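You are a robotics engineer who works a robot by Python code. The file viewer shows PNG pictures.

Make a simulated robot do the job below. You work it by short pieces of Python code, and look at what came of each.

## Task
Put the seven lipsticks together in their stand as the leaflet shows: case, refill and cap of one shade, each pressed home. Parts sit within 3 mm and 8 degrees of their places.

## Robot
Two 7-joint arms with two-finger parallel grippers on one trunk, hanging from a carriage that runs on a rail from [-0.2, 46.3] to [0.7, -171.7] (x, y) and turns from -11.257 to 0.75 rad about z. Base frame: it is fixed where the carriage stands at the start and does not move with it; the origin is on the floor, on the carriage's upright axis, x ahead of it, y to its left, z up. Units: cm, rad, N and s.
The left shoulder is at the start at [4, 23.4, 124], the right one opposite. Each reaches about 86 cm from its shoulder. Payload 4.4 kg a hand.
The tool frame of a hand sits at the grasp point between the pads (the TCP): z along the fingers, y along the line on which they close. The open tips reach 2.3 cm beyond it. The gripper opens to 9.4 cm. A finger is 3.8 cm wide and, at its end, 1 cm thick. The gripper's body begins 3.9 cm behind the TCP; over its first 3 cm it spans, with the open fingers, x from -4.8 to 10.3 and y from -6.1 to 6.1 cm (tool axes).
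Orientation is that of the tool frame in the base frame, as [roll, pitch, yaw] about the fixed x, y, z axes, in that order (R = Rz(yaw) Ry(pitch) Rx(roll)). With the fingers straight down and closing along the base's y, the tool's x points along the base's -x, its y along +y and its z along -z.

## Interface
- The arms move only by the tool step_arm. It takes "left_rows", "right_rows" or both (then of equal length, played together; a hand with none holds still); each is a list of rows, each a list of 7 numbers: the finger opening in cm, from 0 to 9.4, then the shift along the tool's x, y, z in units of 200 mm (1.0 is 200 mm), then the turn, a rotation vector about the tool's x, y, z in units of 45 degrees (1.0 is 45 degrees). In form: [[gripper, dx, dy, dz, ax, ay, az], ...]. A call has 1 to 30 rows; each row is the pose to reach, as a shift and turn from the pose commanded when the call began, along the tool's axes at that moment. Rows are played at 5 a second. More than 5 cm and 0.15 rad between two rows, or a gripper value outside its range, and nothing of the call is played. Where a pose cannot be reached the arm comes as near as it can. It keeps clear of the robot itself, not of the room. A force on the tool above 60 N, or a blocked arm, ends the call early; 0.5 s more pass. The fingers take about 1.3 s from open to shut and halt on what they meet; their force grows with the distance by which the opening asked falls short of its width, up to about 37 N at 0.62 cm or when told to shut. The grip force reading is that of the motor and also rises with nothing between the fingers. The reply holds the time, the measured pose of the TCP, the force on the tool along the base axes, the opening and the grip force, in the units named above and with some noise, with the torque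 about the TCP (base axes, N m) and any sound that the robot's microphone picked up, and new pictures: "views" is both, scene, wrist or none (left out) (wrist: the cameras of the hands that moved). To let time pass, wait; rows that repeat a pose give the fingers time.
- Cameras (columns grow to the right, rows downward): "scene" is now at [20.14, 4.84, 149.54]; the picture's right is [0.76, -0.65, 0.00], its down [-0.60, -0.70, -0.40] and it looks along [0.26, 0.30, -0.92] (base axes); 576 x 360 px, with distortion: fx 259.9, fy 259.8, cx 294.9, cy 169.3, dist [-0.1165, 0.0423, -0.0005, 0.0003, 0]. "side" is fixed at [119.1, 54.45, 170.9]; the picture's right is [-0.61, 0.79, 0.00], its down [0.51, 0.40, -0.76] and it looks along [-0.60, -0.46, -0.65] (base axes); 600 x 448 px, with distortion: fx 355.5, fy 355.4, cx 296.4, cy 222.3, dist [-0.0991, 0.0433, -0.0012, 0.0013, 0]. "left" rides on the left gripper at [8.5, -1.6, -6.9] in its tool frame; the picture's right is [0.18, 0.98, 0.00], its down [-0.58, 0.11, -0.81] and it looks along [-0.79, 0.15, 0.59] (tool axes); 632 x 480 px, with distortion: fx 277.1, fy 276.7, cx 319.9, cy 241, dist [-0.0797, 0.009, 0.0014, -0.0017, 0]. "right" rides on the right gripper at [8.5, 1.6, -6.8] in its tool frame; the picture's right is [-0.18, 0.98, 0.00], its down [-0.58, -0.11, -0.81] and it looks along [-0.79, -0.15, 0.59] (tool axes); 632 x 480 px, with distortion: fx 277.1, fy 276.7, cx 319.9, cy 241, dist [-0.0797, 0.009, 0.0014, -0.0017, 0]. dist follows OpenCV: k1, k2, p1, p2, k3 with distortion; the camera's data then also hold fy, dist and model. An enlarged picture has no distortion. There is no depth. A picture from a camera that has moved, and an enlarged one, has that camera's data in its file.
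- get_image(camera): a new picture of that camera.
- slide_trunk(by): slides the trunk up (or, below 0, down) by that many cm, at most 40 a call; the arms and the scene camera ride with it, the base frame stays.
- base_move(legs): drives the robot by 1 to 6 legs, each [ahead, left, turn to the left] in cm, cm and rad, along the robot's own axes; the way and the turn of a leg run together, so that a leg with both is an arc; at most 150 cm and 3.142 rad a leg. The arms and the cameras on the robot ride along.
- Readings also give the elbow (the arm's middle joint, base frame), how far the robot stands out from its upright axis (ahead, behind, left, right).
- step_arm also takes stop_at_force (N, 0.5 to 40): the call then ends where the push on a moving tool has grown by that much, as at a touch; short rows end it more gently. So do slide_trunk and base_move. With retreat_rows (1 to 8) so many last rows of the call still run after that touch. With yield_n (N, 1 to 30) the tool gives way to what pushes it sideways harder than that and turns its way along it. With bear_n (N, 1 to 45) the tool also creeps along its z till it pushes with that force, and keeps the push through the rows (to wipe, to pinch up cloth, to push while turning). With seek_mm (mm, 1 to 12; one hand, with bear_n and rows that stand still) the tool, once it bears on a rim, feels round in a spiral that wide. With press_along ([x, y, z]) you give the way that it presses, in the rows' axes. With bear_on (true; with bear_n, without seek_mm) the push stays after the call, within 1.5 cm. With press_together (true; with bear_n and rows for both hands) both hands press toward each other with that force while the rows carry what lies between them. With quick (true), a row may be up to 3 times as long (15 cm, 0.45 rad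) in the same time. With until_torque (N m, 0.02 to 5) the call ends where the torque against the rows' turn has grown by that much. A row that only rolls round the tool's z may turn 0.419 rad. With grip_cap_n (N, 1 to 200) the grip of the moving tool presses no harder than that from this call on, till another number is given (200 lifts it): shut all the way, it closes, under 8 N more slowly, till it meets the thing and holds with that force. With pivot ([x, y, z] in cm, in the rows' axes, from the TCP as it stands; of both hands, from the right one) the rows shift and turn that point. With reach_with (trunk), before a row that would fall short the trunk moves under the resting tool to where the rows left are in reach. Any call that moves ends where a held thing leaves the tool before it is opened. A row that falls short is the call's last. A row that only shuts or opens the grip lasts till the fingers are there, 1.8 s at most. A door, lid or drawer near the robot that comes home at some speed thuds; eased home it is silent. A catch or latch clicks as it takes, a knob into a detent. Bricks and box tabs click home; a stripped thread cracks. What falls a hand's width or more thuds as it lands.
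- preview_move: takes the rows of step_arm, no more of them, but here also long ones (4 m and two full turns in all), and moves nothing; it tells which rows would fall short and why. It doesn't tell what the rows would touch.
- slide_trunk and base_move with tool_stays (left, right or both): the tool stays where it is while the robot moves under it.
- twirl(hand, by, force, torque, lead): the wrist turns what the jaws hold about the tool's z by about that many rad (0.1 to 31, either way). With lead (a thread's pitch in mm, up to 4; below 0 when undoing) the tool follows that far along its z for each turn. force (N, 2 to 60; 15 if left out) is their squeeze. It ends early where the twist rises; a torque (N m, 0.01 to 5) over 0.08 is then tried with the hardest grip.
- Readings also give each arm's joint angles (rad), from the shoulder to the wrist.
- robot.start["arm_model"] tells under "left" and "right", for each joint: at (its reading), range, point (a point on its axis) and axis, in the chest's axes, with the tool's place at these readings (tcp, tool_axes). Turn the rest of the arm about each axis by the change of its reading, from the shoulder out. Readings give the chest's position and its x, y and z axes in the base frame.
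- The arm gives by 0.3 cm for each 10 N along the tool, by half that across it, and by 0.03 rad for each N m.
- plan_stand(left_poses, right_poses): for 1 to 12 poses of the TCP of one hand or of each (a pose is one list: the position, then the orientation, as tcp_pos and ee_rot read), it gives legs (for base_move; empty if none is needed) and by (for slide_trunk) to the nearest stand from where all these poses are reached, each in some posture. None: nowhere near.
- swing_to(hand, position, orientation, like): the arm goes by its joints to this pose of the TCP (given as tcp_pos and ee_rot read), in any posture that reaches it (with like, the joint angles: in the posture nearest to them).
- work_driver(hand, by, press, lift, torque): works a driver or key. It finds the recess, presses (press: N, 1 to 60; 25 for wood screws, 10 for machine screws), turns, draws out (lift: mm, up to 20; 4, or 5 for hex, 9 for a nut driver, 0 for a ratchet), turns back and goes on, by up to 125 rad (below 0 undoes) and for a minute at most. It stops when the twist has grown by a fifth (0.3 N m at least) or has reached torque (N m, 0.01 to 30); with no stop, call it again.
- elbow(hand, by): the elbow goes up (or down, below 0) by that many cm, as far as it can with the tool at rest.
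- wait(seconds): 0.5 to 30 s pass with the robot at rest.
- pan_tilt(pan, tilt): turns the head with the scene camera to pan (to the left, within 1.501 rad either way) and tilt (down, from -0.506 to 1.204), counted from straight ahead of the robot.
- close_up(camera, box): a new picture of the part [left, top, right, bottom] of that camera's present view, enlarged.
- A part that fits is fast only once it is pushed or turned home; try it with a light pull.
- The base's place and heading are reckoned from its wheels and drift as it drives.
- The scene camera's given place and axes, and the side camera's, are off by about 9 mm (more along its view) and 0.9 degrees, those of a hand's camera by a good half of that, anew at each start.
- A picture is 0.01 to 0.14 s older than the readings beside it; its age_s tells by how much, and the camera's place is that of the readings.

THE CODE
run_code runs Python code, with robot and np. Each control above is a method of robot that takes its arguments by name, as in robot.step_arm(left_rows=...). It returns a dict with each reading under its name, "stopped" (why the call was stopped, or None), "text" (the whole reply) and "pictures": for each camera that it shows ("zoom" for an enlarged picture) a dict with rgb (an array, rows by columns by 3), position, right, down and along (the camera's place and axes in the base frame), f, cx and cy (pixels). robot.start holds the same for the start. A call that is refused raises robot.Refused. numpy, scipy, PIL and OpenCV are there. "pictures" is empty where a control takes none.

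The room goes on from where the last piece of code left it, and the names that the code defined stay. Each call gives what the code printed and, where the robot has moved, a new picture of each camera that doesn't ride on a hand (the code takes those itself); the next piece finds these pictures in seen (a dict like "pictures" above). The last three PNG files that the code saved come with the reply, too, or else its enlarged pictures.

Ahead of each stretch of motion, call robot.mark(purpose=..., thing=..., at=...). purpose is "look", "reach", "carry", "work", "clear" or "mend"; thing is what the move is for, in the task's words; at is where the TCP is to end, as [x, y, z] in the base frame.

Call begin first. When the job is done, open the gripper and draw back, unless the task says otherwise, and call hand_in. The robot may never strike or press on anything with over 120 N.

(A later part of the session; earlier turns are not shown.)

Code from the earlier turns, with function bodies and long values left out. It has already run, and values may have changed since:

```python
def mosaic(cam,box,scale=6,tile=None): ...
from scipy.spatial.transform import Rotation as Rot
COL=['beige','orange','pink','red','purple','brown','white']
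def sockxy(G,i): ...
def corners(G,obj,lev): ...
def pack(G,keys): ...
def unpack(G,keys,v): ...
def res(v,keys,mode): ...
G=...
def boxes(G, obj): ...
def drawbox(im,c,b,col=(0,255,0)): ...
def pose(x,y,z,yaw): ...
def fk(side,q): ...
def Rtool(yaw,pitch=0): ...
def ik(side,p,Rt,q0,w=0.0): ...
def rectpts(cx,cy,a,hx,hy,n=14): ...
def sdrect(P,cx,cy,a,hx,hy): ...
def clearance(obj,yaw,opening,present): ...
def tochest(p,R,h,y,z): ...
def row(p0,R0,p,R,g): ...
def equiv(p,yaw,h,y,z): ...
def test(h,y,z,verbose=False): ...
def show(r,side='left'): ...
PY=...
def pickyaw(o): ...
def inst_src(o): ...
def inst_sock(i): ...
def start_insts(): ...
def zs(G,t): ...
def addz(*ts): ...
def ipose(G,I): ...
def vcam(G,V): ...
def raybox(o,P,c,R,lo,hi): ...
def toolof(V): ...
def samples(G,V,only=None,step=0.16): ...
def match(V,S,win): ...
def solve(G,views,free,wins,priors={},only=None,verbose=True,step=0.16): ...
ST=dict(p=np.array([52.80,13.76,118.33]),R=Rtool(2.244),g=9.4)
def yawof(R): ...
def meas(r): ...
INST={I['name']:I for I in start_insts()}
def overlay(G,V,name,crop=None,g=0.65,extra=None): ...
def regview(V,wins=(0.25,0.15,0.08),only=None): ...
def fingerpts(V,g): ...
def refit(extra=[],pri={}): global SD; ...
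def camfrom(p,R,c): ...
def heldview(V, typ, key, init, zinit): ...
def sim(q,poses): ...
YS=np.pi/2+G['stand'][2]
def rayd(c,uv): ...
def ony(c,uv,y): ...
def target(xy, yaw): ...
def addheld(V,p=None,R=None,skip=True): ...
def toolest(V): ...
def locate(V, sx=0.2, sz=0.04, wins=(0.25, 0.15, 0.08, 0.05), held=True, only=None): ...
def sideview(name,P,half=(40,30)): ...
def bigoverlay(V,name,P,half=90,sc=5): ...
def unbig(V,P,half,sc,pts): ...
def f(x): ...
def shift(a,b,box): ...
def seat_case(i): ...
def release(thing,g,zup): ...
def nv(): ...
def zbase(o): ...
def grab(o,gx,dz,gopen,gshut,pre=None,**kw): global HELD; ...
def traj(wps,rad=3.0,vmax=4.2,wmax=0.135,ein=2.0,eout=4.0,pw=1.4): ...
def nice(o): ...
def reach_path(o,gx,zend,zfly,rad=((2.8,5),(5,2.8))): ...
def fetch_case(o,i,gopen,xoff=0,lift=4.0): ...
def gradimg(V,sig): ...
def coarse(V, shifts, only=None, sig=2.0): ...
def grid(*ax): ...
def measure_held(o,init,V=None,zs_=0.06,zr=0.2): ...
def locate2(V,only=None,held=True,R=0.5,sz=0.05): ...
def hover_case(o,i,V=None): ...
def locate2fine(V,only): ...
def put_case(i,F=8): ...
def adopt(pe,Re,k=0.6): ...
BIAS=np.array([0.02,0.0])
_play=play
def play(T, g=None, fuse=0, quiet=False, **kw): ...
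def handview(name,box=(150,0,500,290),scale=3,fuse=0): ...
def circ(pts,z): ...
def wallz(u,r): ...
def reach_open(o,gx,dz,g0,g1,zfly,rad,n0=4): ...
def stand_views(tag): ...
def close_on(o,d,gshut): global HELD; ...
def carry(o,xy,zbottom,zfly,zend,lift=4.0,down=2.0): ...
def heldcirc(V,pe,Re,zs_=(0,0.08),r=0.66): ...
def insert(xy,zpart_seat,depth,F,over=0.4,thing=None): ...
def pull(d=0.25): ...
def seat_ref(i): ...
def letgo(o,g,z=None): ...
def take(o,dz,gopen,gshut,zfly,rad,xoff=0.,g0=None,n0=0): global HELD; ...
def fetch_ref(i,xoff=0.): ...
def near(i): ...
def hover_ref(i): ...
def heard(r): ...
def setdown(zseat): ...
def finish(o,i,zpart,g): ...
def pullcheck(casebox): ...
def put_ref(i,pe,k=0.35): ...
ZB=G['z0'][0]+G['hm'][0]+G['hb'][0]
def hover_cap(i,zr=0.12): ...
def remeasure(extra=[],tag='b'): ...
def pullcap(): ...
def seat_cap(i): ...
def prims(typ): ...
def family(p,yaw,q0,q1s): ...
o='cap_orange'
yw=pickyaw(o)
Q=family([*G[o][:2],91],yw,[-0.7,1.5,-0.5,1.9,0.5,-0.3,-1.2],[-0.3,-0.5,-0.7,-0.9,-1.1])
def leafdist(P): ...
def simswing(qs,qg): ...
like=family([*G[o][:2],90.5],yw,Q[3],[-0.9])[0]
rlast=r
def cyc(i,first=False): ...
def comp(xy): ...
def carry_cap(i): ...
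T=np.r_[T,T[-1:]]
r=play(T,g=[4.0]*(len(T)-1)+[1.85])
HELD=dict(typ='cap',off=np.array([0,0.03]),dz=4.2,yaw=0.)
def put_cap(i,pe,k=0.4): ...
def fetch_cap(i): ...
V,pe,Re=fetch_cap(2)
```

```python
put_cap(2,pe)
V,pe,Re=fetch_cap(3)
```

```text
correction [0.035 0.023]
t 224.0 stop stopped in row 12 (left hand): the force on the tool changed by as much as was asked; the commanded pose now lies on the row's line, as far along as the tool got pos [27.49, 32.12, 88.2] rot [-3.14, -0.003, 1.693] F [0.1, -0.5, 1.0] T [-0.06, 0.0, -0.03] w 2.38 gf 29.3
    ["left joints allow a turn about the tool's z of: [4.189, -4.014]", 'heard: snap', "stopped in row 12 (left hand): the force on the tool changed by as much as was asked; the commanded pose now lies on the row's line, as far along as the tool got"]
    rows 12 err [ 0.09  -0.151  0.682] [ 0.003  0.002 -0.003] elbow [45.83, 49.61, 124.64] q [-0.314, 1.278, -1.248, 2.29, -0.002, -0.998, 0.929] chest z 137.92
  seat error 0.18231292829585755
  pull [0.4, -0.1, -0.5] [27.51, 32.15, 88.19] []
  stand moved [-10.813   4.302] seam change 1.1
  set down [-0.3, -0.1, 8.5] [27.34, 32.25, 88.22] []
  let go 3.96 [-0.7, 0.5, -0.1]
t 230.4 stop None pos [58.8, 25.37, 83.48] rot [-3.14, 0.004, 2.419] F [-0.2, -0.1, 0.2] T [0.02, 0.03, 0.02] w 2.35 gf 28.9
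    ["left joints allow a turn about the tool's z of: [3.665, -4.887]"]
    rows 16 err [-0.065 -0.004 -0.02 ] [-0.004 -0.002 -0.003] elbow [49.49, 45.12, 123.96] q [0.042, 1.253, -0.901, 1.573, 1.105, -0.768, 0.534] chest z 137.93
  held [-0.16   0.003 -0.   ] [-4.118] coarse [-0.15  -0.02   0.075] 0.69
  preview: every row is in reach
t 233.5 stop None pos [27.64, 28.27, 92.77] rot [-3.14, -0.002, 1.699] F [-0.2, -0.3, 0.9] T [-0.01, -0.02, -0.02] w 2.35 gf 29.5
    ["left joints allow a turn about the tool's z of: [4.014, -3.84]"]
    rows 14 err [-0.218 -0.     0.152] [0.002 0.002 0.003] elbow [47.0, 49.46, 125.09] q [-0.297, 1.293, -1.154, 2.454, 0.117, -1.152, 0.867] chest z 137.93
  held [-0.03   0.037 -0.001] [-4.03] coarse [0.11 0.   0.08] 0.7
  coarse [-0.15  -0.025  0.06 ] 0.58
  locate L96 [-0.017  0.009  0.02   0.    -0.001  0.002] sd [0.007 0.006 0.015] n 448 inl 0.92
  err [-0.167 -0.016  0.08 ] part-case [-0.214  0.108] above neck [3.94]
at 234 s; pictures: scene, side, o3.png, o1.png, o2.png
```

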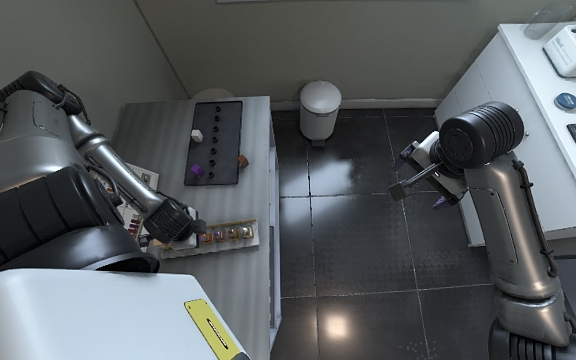

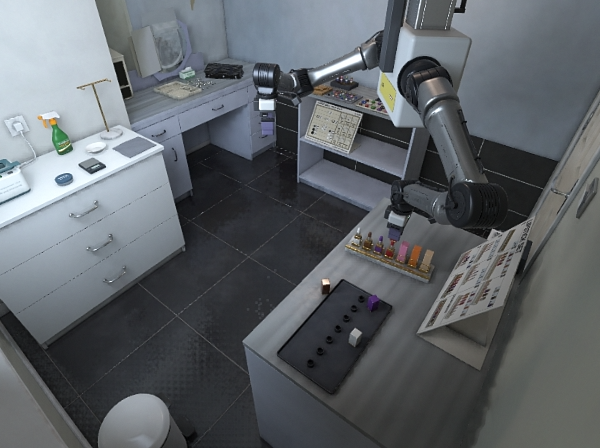

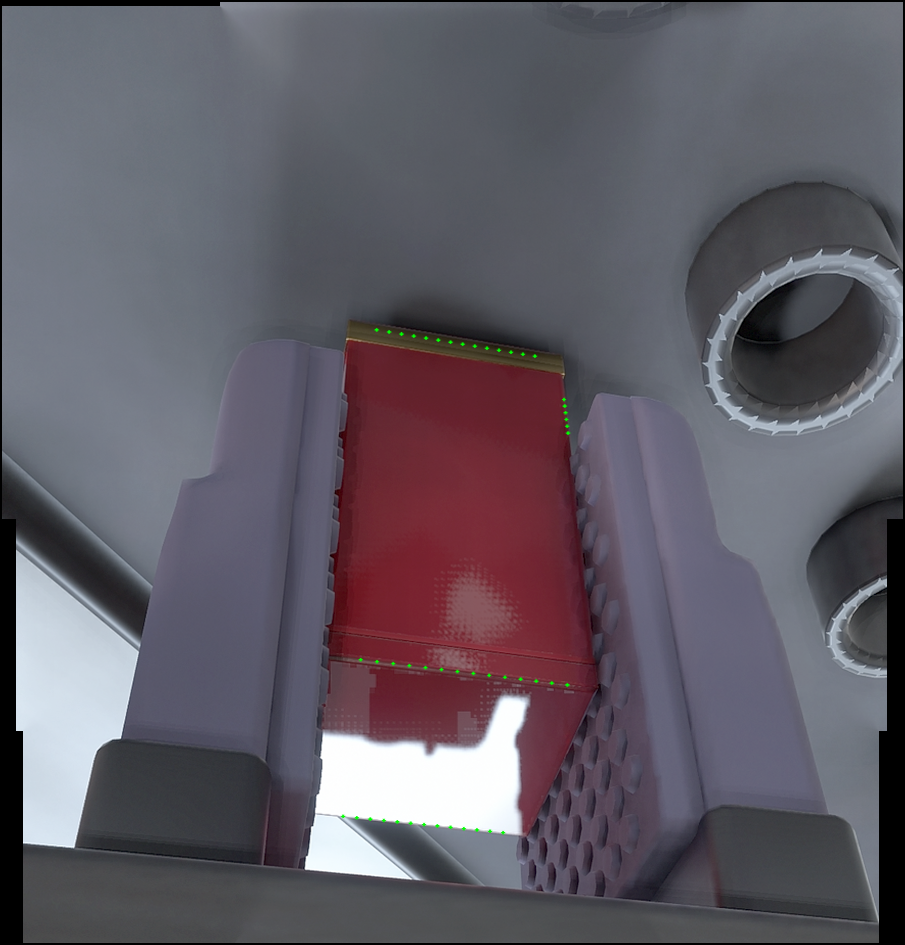

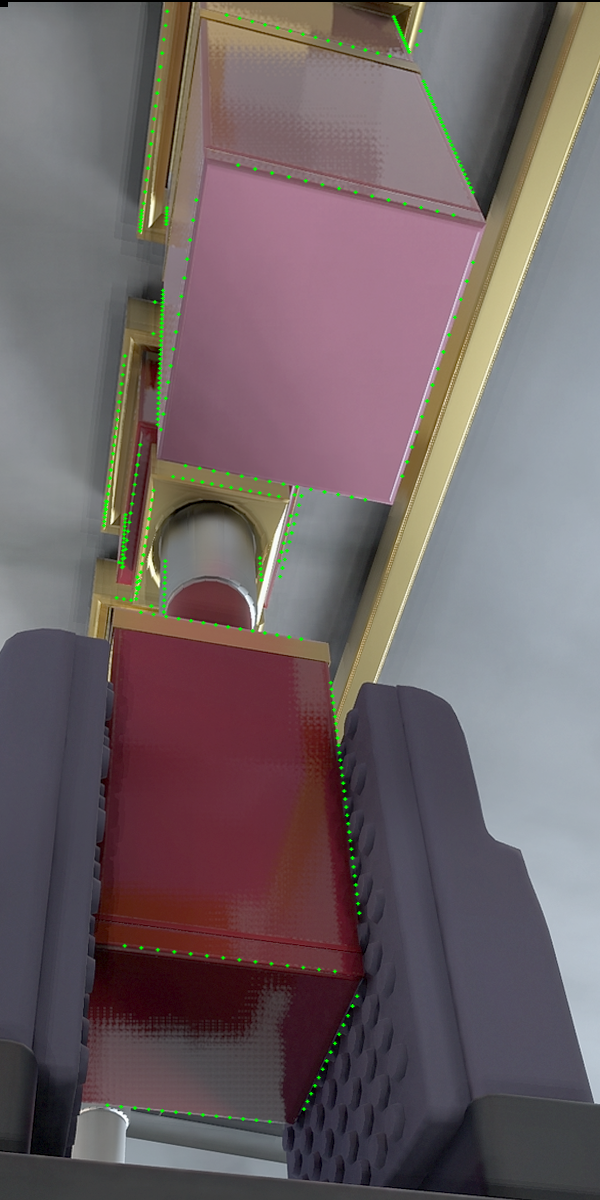

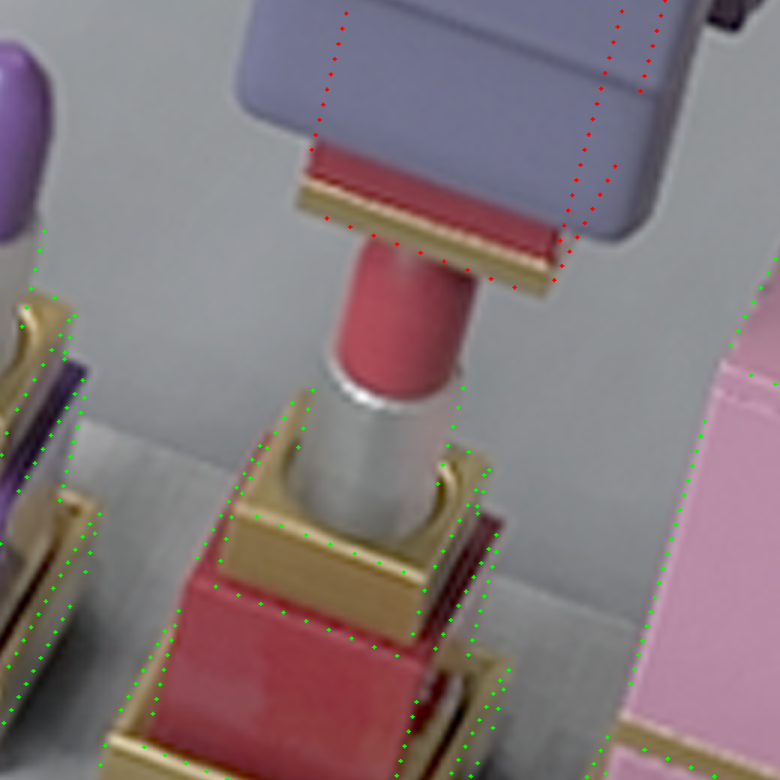

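```python
put_cap(3,pe,k=0.35)
PY['cap_purple']=1
V,pe,Re=fetch_cap(4)
```

```text
correction [ 0.119 -0.119]
t 236.5 stop stopped in row 12 (left hand): the force on the tool changed by as much as was asked; the commanded pose now lies on the row's line, as far along as the tool got pos [27.95, 28.28, 88.02] rot [-3.138, 0.0, 1.699] F [-0.5, -0.5, 1.2] T [-0.04, 0.0, -0.02] w 2.35 gf 28.6
    ["left joints allow a turn about the tool's z of: [4.363, -3.84]", 'heard: snap', "stopped in row 12 (left hand): the force on the tool changed by as much as was asked; the commanded pose now lies on the row's line, as far along as the tool got"]
    rows 12 err [0.032 0.134 0.603] [-0.     0.004  0.003] elbow [45.53, 48.98, 122.26] q [-0.253, 1.211, -1.194, 2.302, 0.115, -1.082, 0.841] chest z 137.91
  seat error 0.1030572292251577
  pull [-0.3, 0.2, -0.3] [27.99, 28.15, 88.19] []
  stand moved [-3.159 -9.366] seam change 2.1
  set down [-0.8, 0.3, 5.6] [27.84, 28.24, 87.96] []
  let go 3.96 [-0.6, 0.1, 0.3]
t 242.3 stop None pos [50.81, 34.0, 83.62] rot [3.141, 0.0, 1.084] F [0.2, -0.4, 0.3] T [0.0, 0.0, 0.0] w 2.37 gf 29.2
    ["left joints allow a turn about the tool's z of: [2.618, -6.283]"]
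    rows 14 err [0.072 0.158 0.12 ] [-0.    -0.001  0.   ] elbow [49.39, 47.96, 129.26] q [-0.169, 1.414, -1.031, 1.772, 0.813, -0.51, -0.422] chest z 137.92
  held [-0.277  0.009 -0.   ] [-4.239] coarse [-0.29 -0.02 -0.05] 0.7
  preview: every row is in reach
t 244.9 stop None pos [28.35, 24.35, 92.61] rot [3.141, -0.001, 1.694] F [0.4, -0.2, -1.1] T [0.0, -0.01, 0.0] w 2.37 gf 29.3
    ["left joints allow a turn about the tool's z of: [4.363, -3.84]"]
    rows 12 err [-0.041  0.117 -0.129] [ 0.001 -0.    -0.002] elbow [46.06, 48.65, 122.26] q [-0.23, 1.208, -1.087, 2.449, 0.237, -1.251, 0.775] chest z 137.92
  held [-0.179  0.045 -0.001] [-4.2] coarse [0.11  0.02  0.055] 0.71
  coarse [ 0.025  0.1   -0.   ] 0.7
  locate L100 [-0.007  0.    -0.001 -0.     0.    -0.002] sd [0.007 0.008 0.019] n 418 inl 0.92
  err [ 0.018  0.1   -0.001] part-case [-0.033  0.193] above neck [3.812]
at 245 s; pictures: scene, side, o3.png, o1.png, o2.png
```

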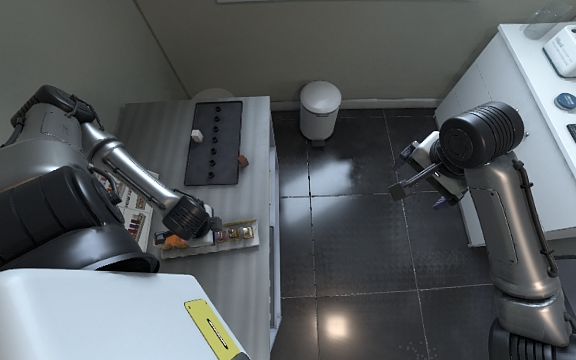

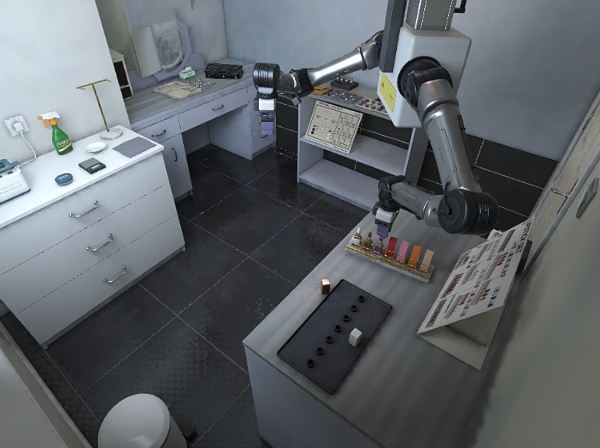

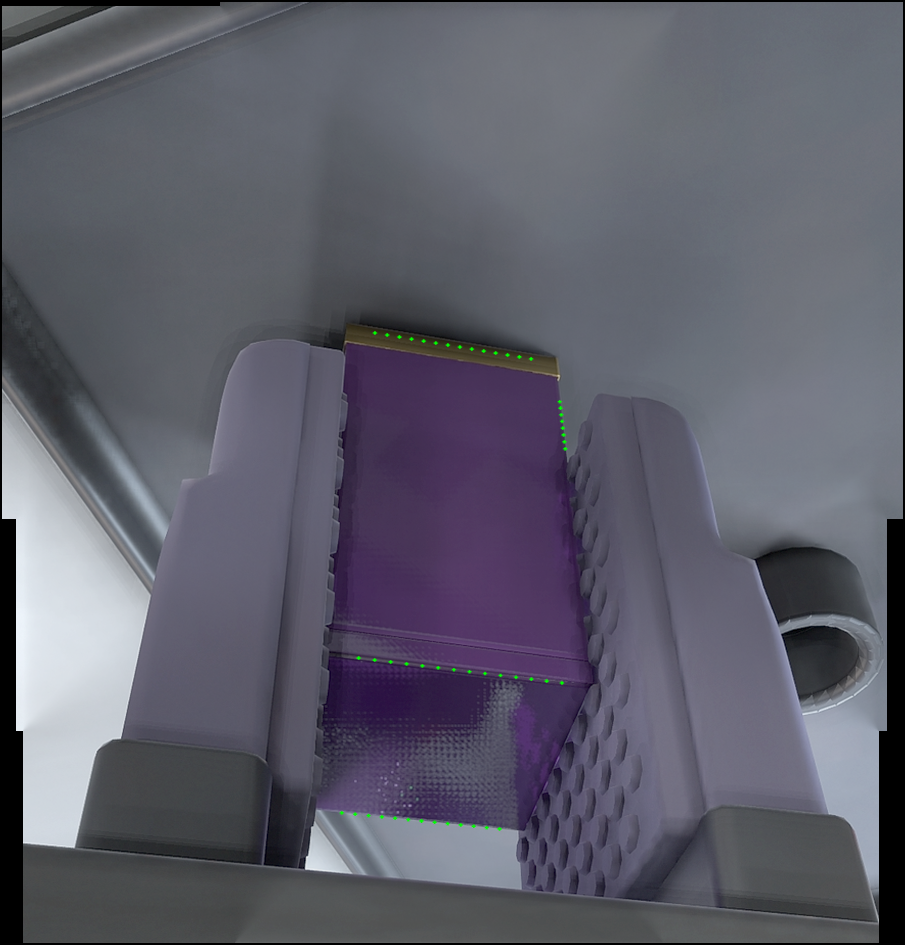

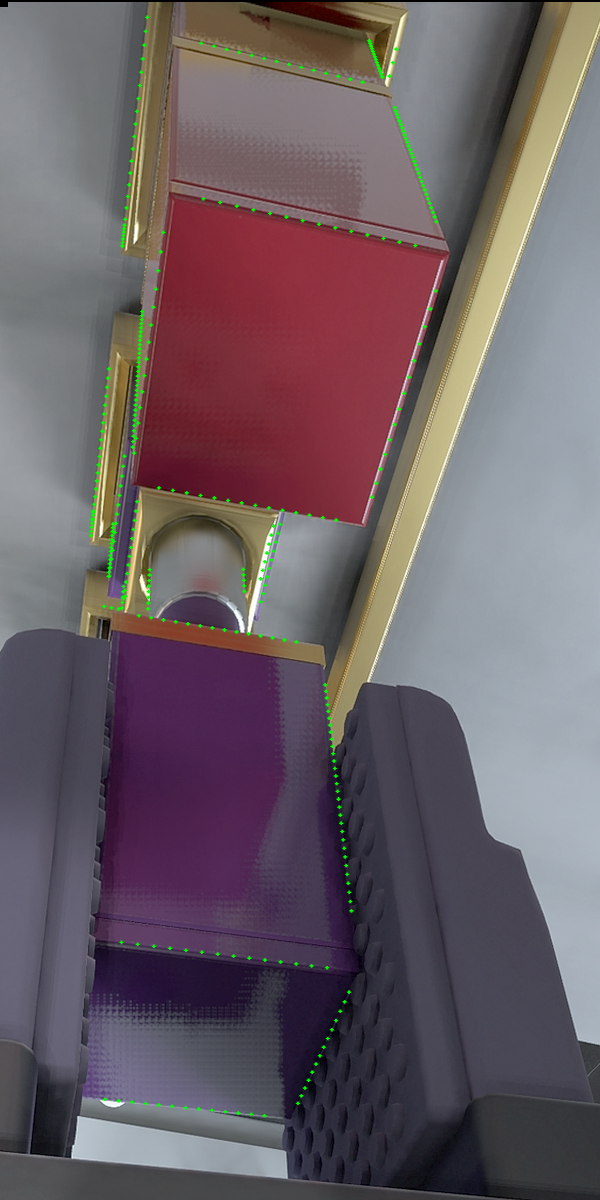

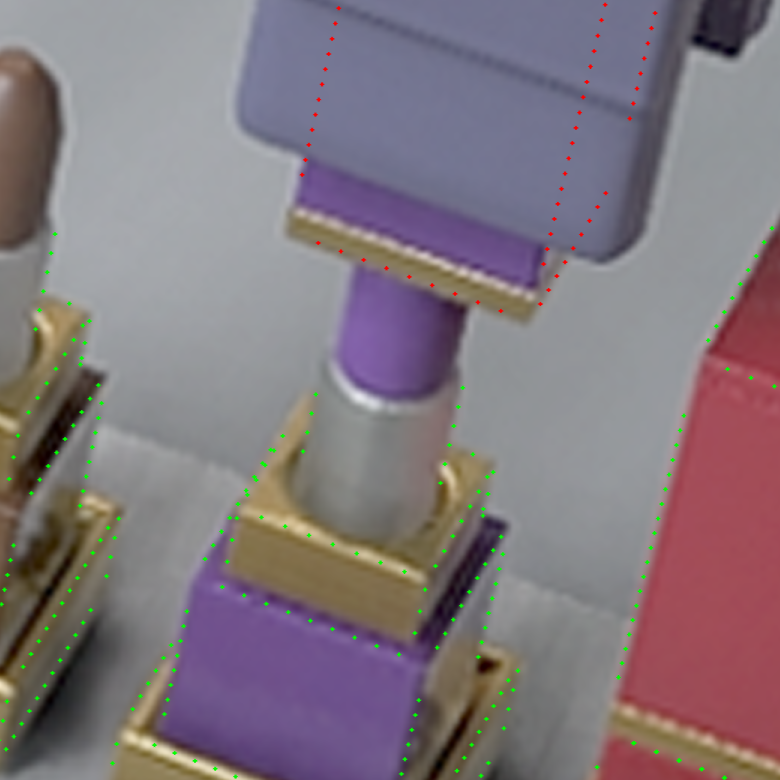

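```python
put_cap(4,pe,k=0.45)
V,pe,Re=fetch_cap(5)
```

```text
correction [ 0.051 -0.138]
t 248.0 stop stopped in row 12 (left hand): the force on the tool changed by as much as was asked; the commanded pose now lies on the row's line, as far along as the tool got pos [28.43, 24.09, 88.15] rot [3.141, -0.001, 1.694] F [-0.4, 0.5, 1.9] T [-0.02, 0.02, -0.02] w 2.37 gf 29.2
    ["left joints allow a turn about the tool's z of: [4.363, -3.84]", 'heard: snap', "stopped in row 12 (left hand): the force on the tool changed by as much as was asked; the commanded pose now lies on the row's line, as far along as the tool got"]
    rows 12 err [-0.02  -0.05   0.564] [ 0.001 -0.    -0.002] elbow [44.76, 48.11, 119.96] q [-0.229, 1.133, -1.098, 2.306, 0.22, -1.18, 0.737] chest z 137.91
  seat error 0.0637795350743744
  pull [-0.5, 0.6, -0.8] [28.5, 24.08, 88.38] []
  stand moved [ -3.688 -10.953] seam change 0.7
  set down [-0.1, 1.8, 7.8] [28.44, 24.19, 88.2] []
  let go 3.98 [1.0, 0.0, -0.1]
t 253.7 stop None pos [54.18, 18.14, 83.24] rot [-3.137, 0.001, 2.361] F [-0.2, 0.5, 0.0] T [-0.01, 0.0, 0.03] w 2.38 gf 29.1
    ["left joints allow a turn about the tool's z of: [3.84, -3.84]"]
    rows 15 err [ 0.188 -0.125  0.141] [-0.004  0.003 -0.001] elbow [48.4, 43.38, 119.71] q [0.056, 1.115, -0.824, 1.681, 0.913, -0.963, 0.648] chest z 137.92
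  held [0.172 0.051 0.001] [-4.24] coarse [ 0.13   0.02  -0.075] 0.56
  preview: every row is in reach
t 256.6 stop None pos [29.0, 19.62, 92.82] rot [3.141, 0.002, 1.699] F [-0.7, 0.0, 0.2] T [0.04, 0.0, 0.01] w 2.37 gf 28.6
    ["left joints allow a turn about the tool's z of: [4.363, -3.665]"]
    rows 13 err [-0.02  -0.017  0.08 ] [-0.002 -0.001  0.003] elbow [45.28, 46.13, 118.81] q [-0.113, 1.107, -1.07, 2.426, 0.34, -1.358, 0.719] chest z 137.94
  held [ 0.179  0.055 -0.   ] [-4.232] coarse [-0.01   0.02   0.005] 0.69
  coarse [-0.    -0.025 -0.12 ] 0.66
  locate L104 [-0.014  0.015  0.036  0.001 -0.001  0.001] sd [0.007 0.007 0.018] n 403 inl 0.92
  err [-0.014 -0.01  -0.084] part-case [-0.016 -0.   ] above neck [3.697]
at 257 s; pictures: scene, side, o3.png, o1.png, o2.png
```

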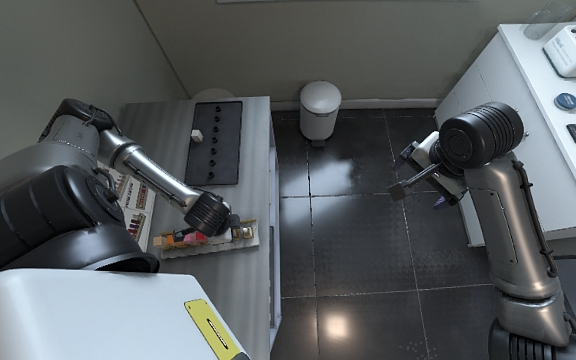

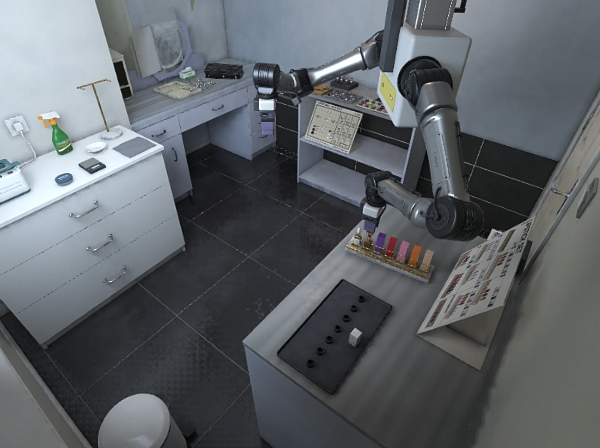

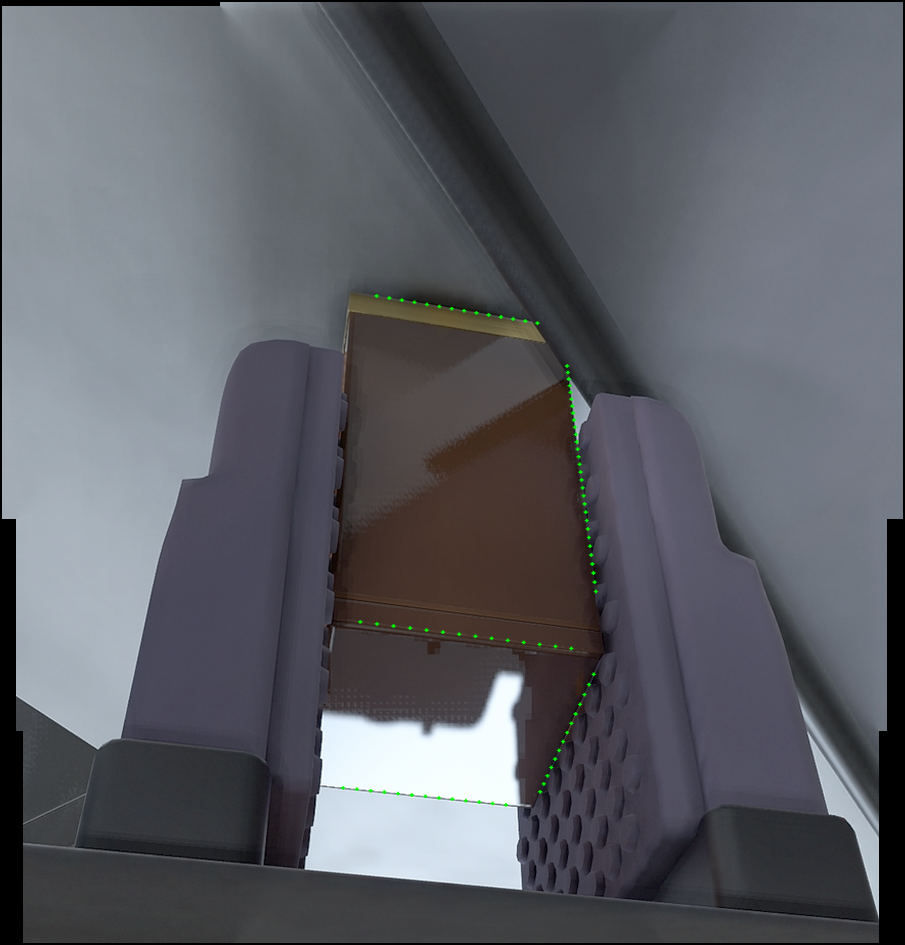

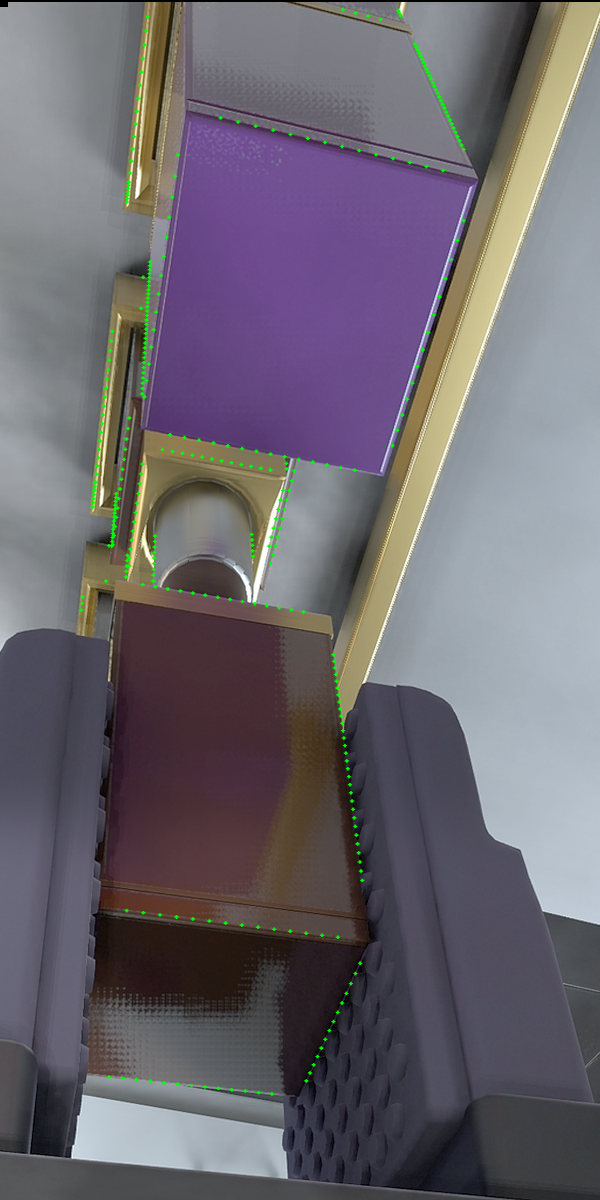

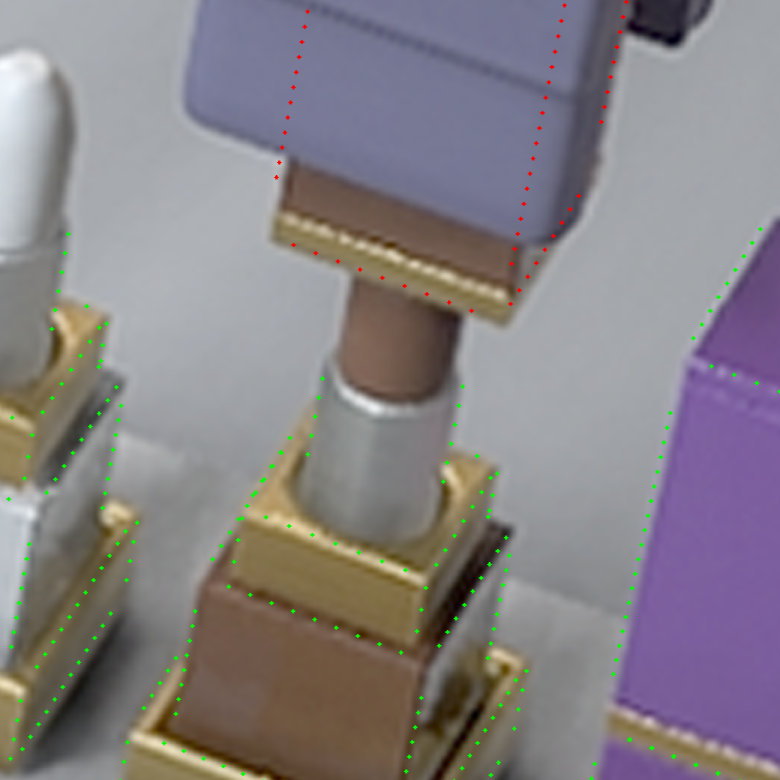

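```python
import inspect
put_cap(5,pe)
V,pe,Re=fetch_cap(6)
```

```text
correction [ 0.02  -0.003]
t 259.8 stop stopped in row 12 (left hand): the force on the tool changed by as much as was asked; the commanded pose now lies on the row's line, as far along as the tool got pos [29.01, 19.56, 88.22] rot [-3.139, 0.004, 1.697] F [0.2, -0.1, 1.1] T [0.02, -0.02, 0.0] w 2.37 gf 29.2
    ["left joints allow a turn about the tool's z of: [4.538, -3.665]", 'heard: snap', "stopped in row 12 (left hand): the force on the tool changed by as much as was asked; the commanded pose now lies on the row's line, as far along as the tool got"]
    rows 12 err [-0.024 -0.07   0.602] [-0.004  0.002  0.001] elbow [44.43, 46.04, 116.85] q [-0.127, 1.051, -1.086, 2.286, 0.309, -1.265, 0.684] chest z 137.93
  seat error 0.1016836499377689
  pull [-1.0, -0.5, -1.5] [29.04, 19.75, 88.54] []
  stand moved [ -8.509 -10.043] seam change 1.7
  set down [-0.3, 1.3, 10.3] [29.17, 19.52, 88.12] []
  let go 3.95 [0.6, -0.1, 0.4]
t 266.6 stop None pos [64.46, 35.54, 83.59] rot [3.138, 0.001, 1.495] F [-0.1, 0.0, 0.0] T [0.0, 0.01, 0.05] w 2.36 gf 29.5
    ["left joints allow a turn about the tool's z of: [2.094, -3.84]"]
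    rows 18 err [-0.07  -0.051  0.09 ] [-0.001 -0.004  0.004] elbow [49.66, 46.91, 126.89] q [-0.04, 1.335, -0.909, 1.333, 1.497, -0.599, -0.836] chest z 137.94
  held [ 0.023  0.054 -0.   ] [-4.189] coarse [ 0.01  0.02 -0.  ] 0.73
  preview: every row is in reach
t 270.2 stop None pos [29.39, 15.79, 92.84] rot [3.14, 0.001, 1.694] F [0.8, -0.6, 0.1] T [0.01, -0.01, -0.01] w 2.35 gf 28.6
    ["left joints allow a turn about the tool's z of: [4.363, -3.665]"]
    rows 16 err [-0.09   0.154  0.151] [-0.001 -0.002 -0.002] elbow [44.82, 43.91, 115.76] q [-0.037, 1.012, -1.035, 2.395, 0.415, -1.45, 0.667] chest z 137.89
  held [ 0.013  0.055 -0.001] [-4.211] coarse [-0.01  0.02 -0.02] 0.72
  coarse [-0.025  0.175 -0.   ] 0.65
  locate L108 [-0.011  0.019  0.052 -0.001 -0.     0.   ] sd [0.007 0.007 0.019] n 416 inl 0.97
  err [-0.036  0.194  0.052] part-case [-0.035  0.182] above neck [3.803]
at 270 s; pictures: scene, side, o3.png, o1.png, o2.png
```

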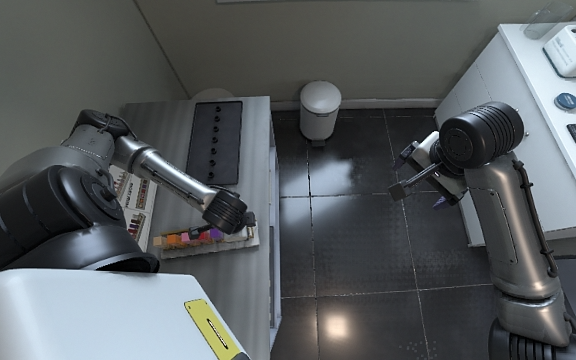

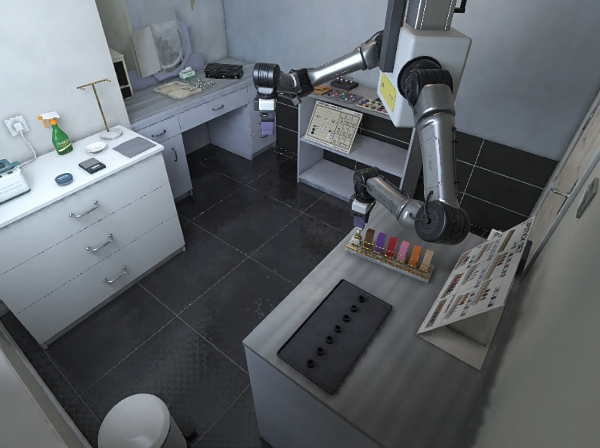

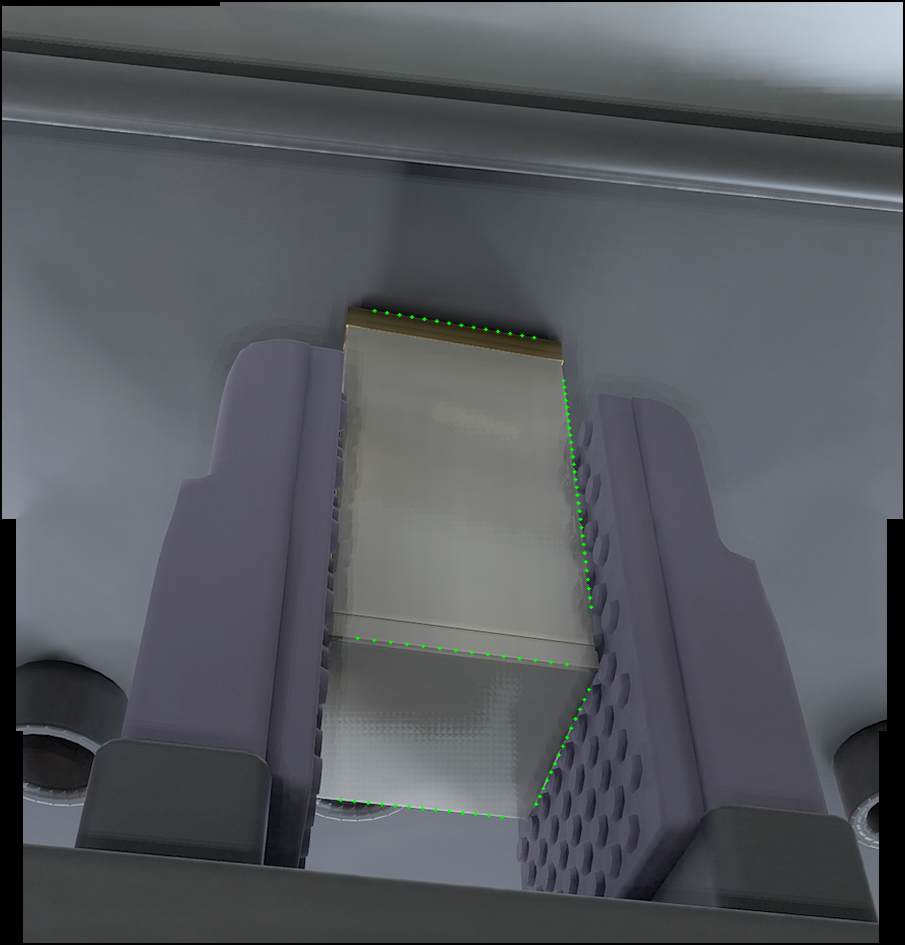

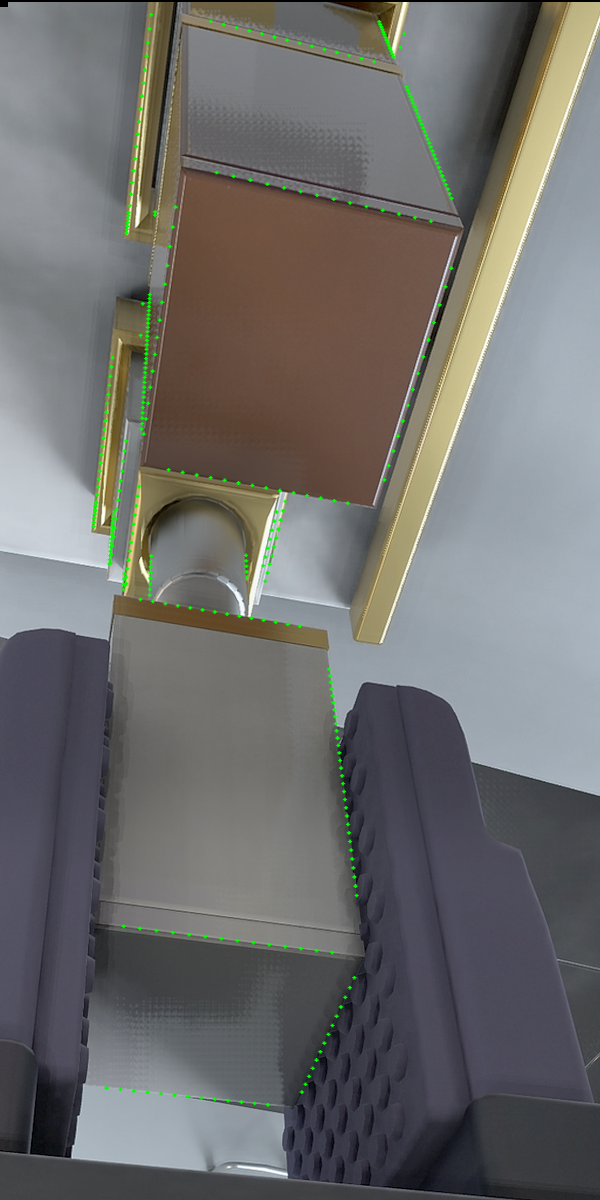

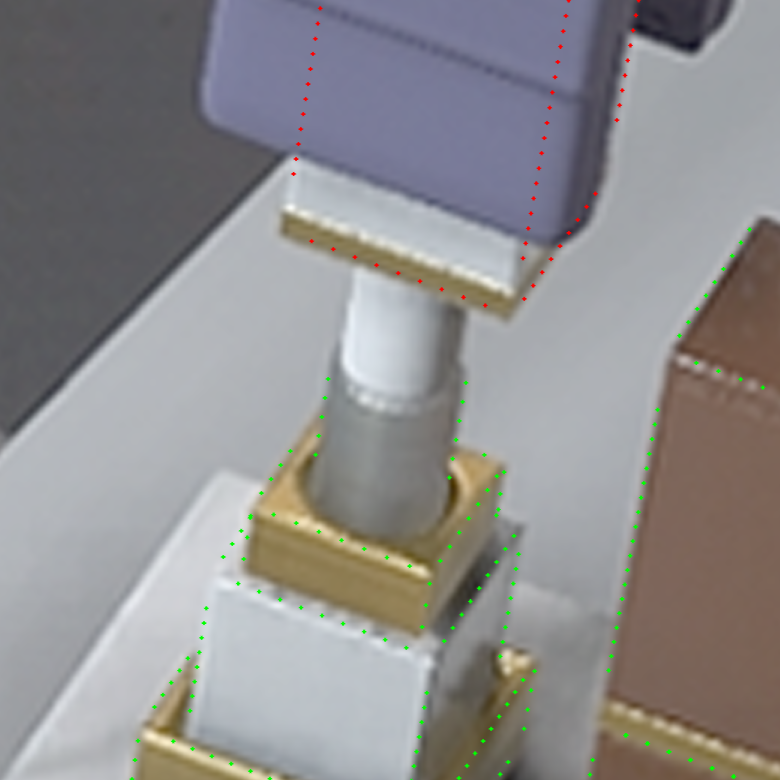

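```python
put_cap(6,pe,k=0.45)
print(ST)
```

```text
correction [ 0.026 -0.078]
t 273.4 stop stopped in row 12 (left hand): the force on the tool changed by as much as was asked; the commanded pose now lies on the row's line, as far along as the tool got pos [29.45, 15.72, 88.19] rot [3.14, 0.001, 1.694] F [0.5, -0.8, 1.4] T [-0.03, -0.02, -0.01] w 2.35 gf 29.4
    ["left joints allow a turn about the tool's z of: [4.538, -3.665]", 'heard: snap', "stopped in row 12 (left hand): the force on the tool changed by as much as was asked; the commanded pose now lies on the row's line, as far along as the tool got"]
    rows 12 err [-0.039  0.074  0.593] [-0.001 -0.002 -0.002] elbow [43.6, 43.55, 114.26] q [-0.054, 0.958, -1.058, 2.253, 0.368, -1.358, 0.632] chest z 137.91
  seat error 0.09267511957570207
  pull [-0.2, 0.0, -1.2] [29.55, 15.61, 88.4] []
  stand moved [-12.357  -2.758] seam change 2.6
  set down [0.6, 0.5, 12.5] [29.67, 15.59, 88.26] []
  let go 3.96 [-0.2, 0.0, -0.4]
{'p': array([29.482, 15.64 , 88.097]), 'R': array([[-0.125,  0.992,  0.   ],
       [ 0.992,  0.125, -0.   ],
       [-0.   ,  0.   , -1.   ]]), 'g': 4.0}
at 275 s; pictures: scene, side, o4.png
```

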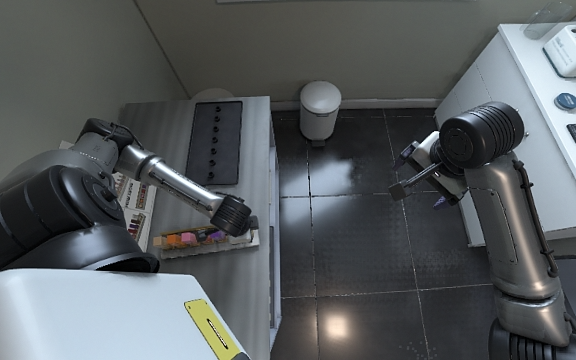

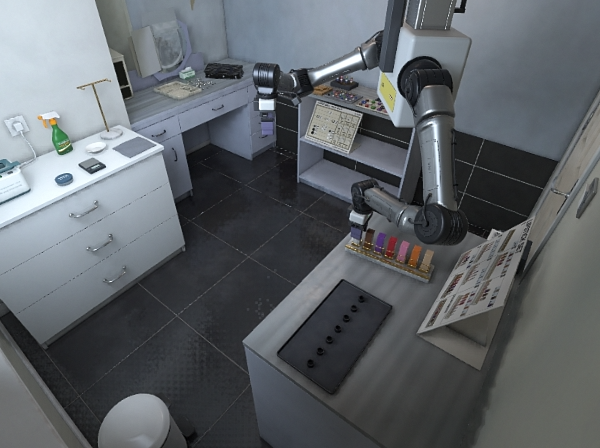

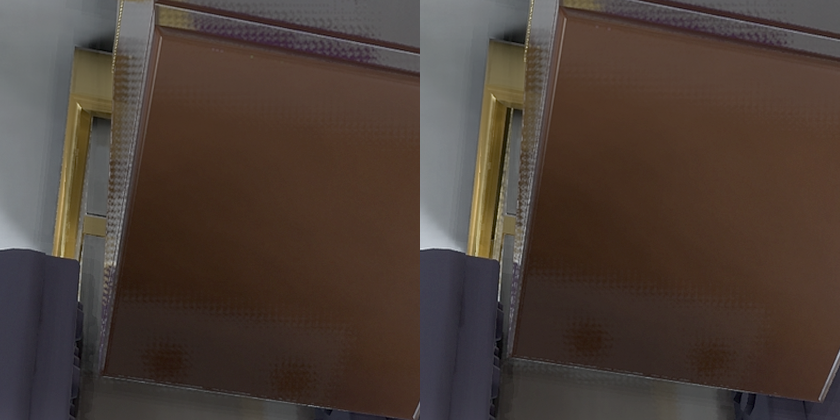

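```python
x,y=ST['p'][:2]
T=traj([[x,y,95.0,YS],[41,12,103,YS]],rad=[(2.1,5)])
print(np.round(T,2))
print(robot.preview_move(left_rows=[row(ST['p'],ST['R'],q[:3],Rtool(q[3]),4.0) for q in T])['text'])
```

```text
[[ 29.48  15.64  89.02   1.7 ]
 [ 29.48  15.64  91.8    1.7 ]
 [ 30.51  15.32  95.2    1.7 ]
 [ 33.2   14.47  97.58   1.7 ]
 [ 36.13  13.54  99.62   1.7 ]
 [ 38.57  12.77 101.31   1.7 ]
 [ 40.1   12.29 102.37   1.7 ]
 [ 40.84  12.05 102.89   1.7 ]
 [ 41.    12.   103.     1.7 ]]
every row is in reach
at 275 s; pictures: scene, side
```

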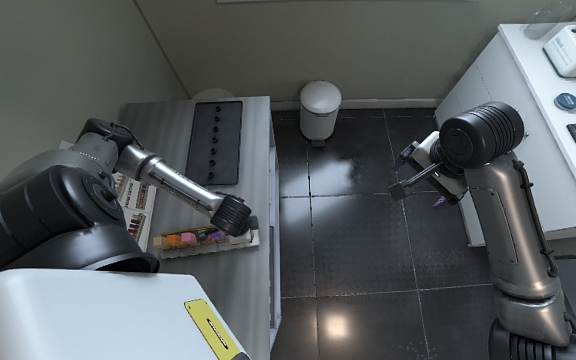

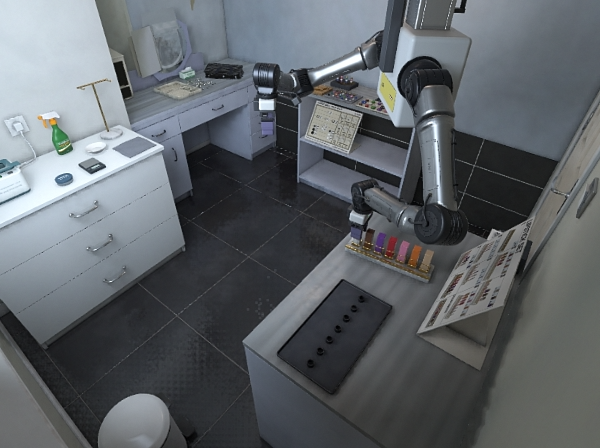

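```python
src=inspect.getsource(_play); print(src)
robot.mark(purpose='clear',thing='white lipstick',at=[41.,12.,103.])
gs=[4.0,4.0,4.8,6.0,7.2,8.2,9.0,9.4,9.4]
rows=[row(ST['p'],ST['R'],q[:3],Rtool(q[3]),g) for q,g in zip(T,gs)]
r=robot.step_arm(left_rows=rows,views='both')
print(r['text'])
ST['p']=T[-1,:3].copy(); ST['g']=9.4
```

```text
time_s: 277.6
left_tcp_pos: [40.98, 11.86, 103.04]
left_ee_rot: [-3.14, 0.004, 1.695]
left_force: [-0.6, 0.8, 0.0]
left_wrist_torque: [-0.01, -0.03, -0.04]
left_width: 9.4
left_finger_force: 0.1
left_joint angles: [0.204, 1.216, -0.785, 2.426, 0.918, -1.491, 0.508]
left_elbow: [50.81, 42.66, 123.56]
right_tcp_pos: [32.05, -23.24, 118.3]
right_ee_rot: [-3.141, 0.0, 2.244]
right_force: [0.7, -0.1, 0.4]
right_wrist_torque: [-0.01, 0.0, 0.02]
right_width: 9.37
right_finger_force: 0.1
right_joint angles: [1.089, 0.145, -1.047, 1.662, 1.086, -2.009, 1.278]
right_elbow: [3.39, -32.01, 121.75]
left joints allow a turn about the tool's z of: [3.665, -2.967]
trunk travel left (down, up): [-51.6, 25.4]
robot x, y, heading: [-0.2, 14.09, -0.898]
stands out: [54.1, 9.4, 65.4, 33.1]
chest position: [-0.01, 13.96, 137.92]
chest axes: [[0.6243, -0.7812, 0.0], [0.7812, 0.6243, 0.0], [0.0, 0.0, 1.0]]
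head pan, tilt: [0.862, 1.162]
at 278 s; pictures: scene, side
```

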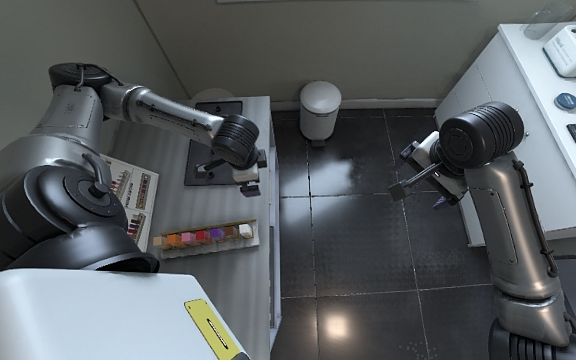

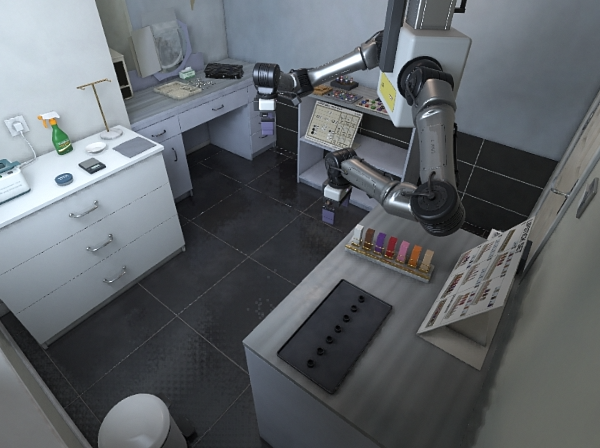

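```python
from PIL import Image
a,_,_=mosaic('side',[338,205,442,290]); b,_,_=mosaic('scene',[150,205,265,268]); c,_,_=mosaic('side',[410,215,540,340])
Image.fromarray(a).resize((a.shape[1]*2,a.shape[0]*2),Image.LANCZOS).save('f1.png')
Image.fromarray(b).resize((b.shape[1]*2,b.shape[0]*2),Image.LANCZOS).save('f2.png')
Image.fromarray(robot.get_image(camera='left')['pictures']['left']['rgb']).resize((1264,960),Image.LANCZOS).save('f3.png')
```

```text
at 278 s; pictures: f1.png, f2.png, f3.png
```

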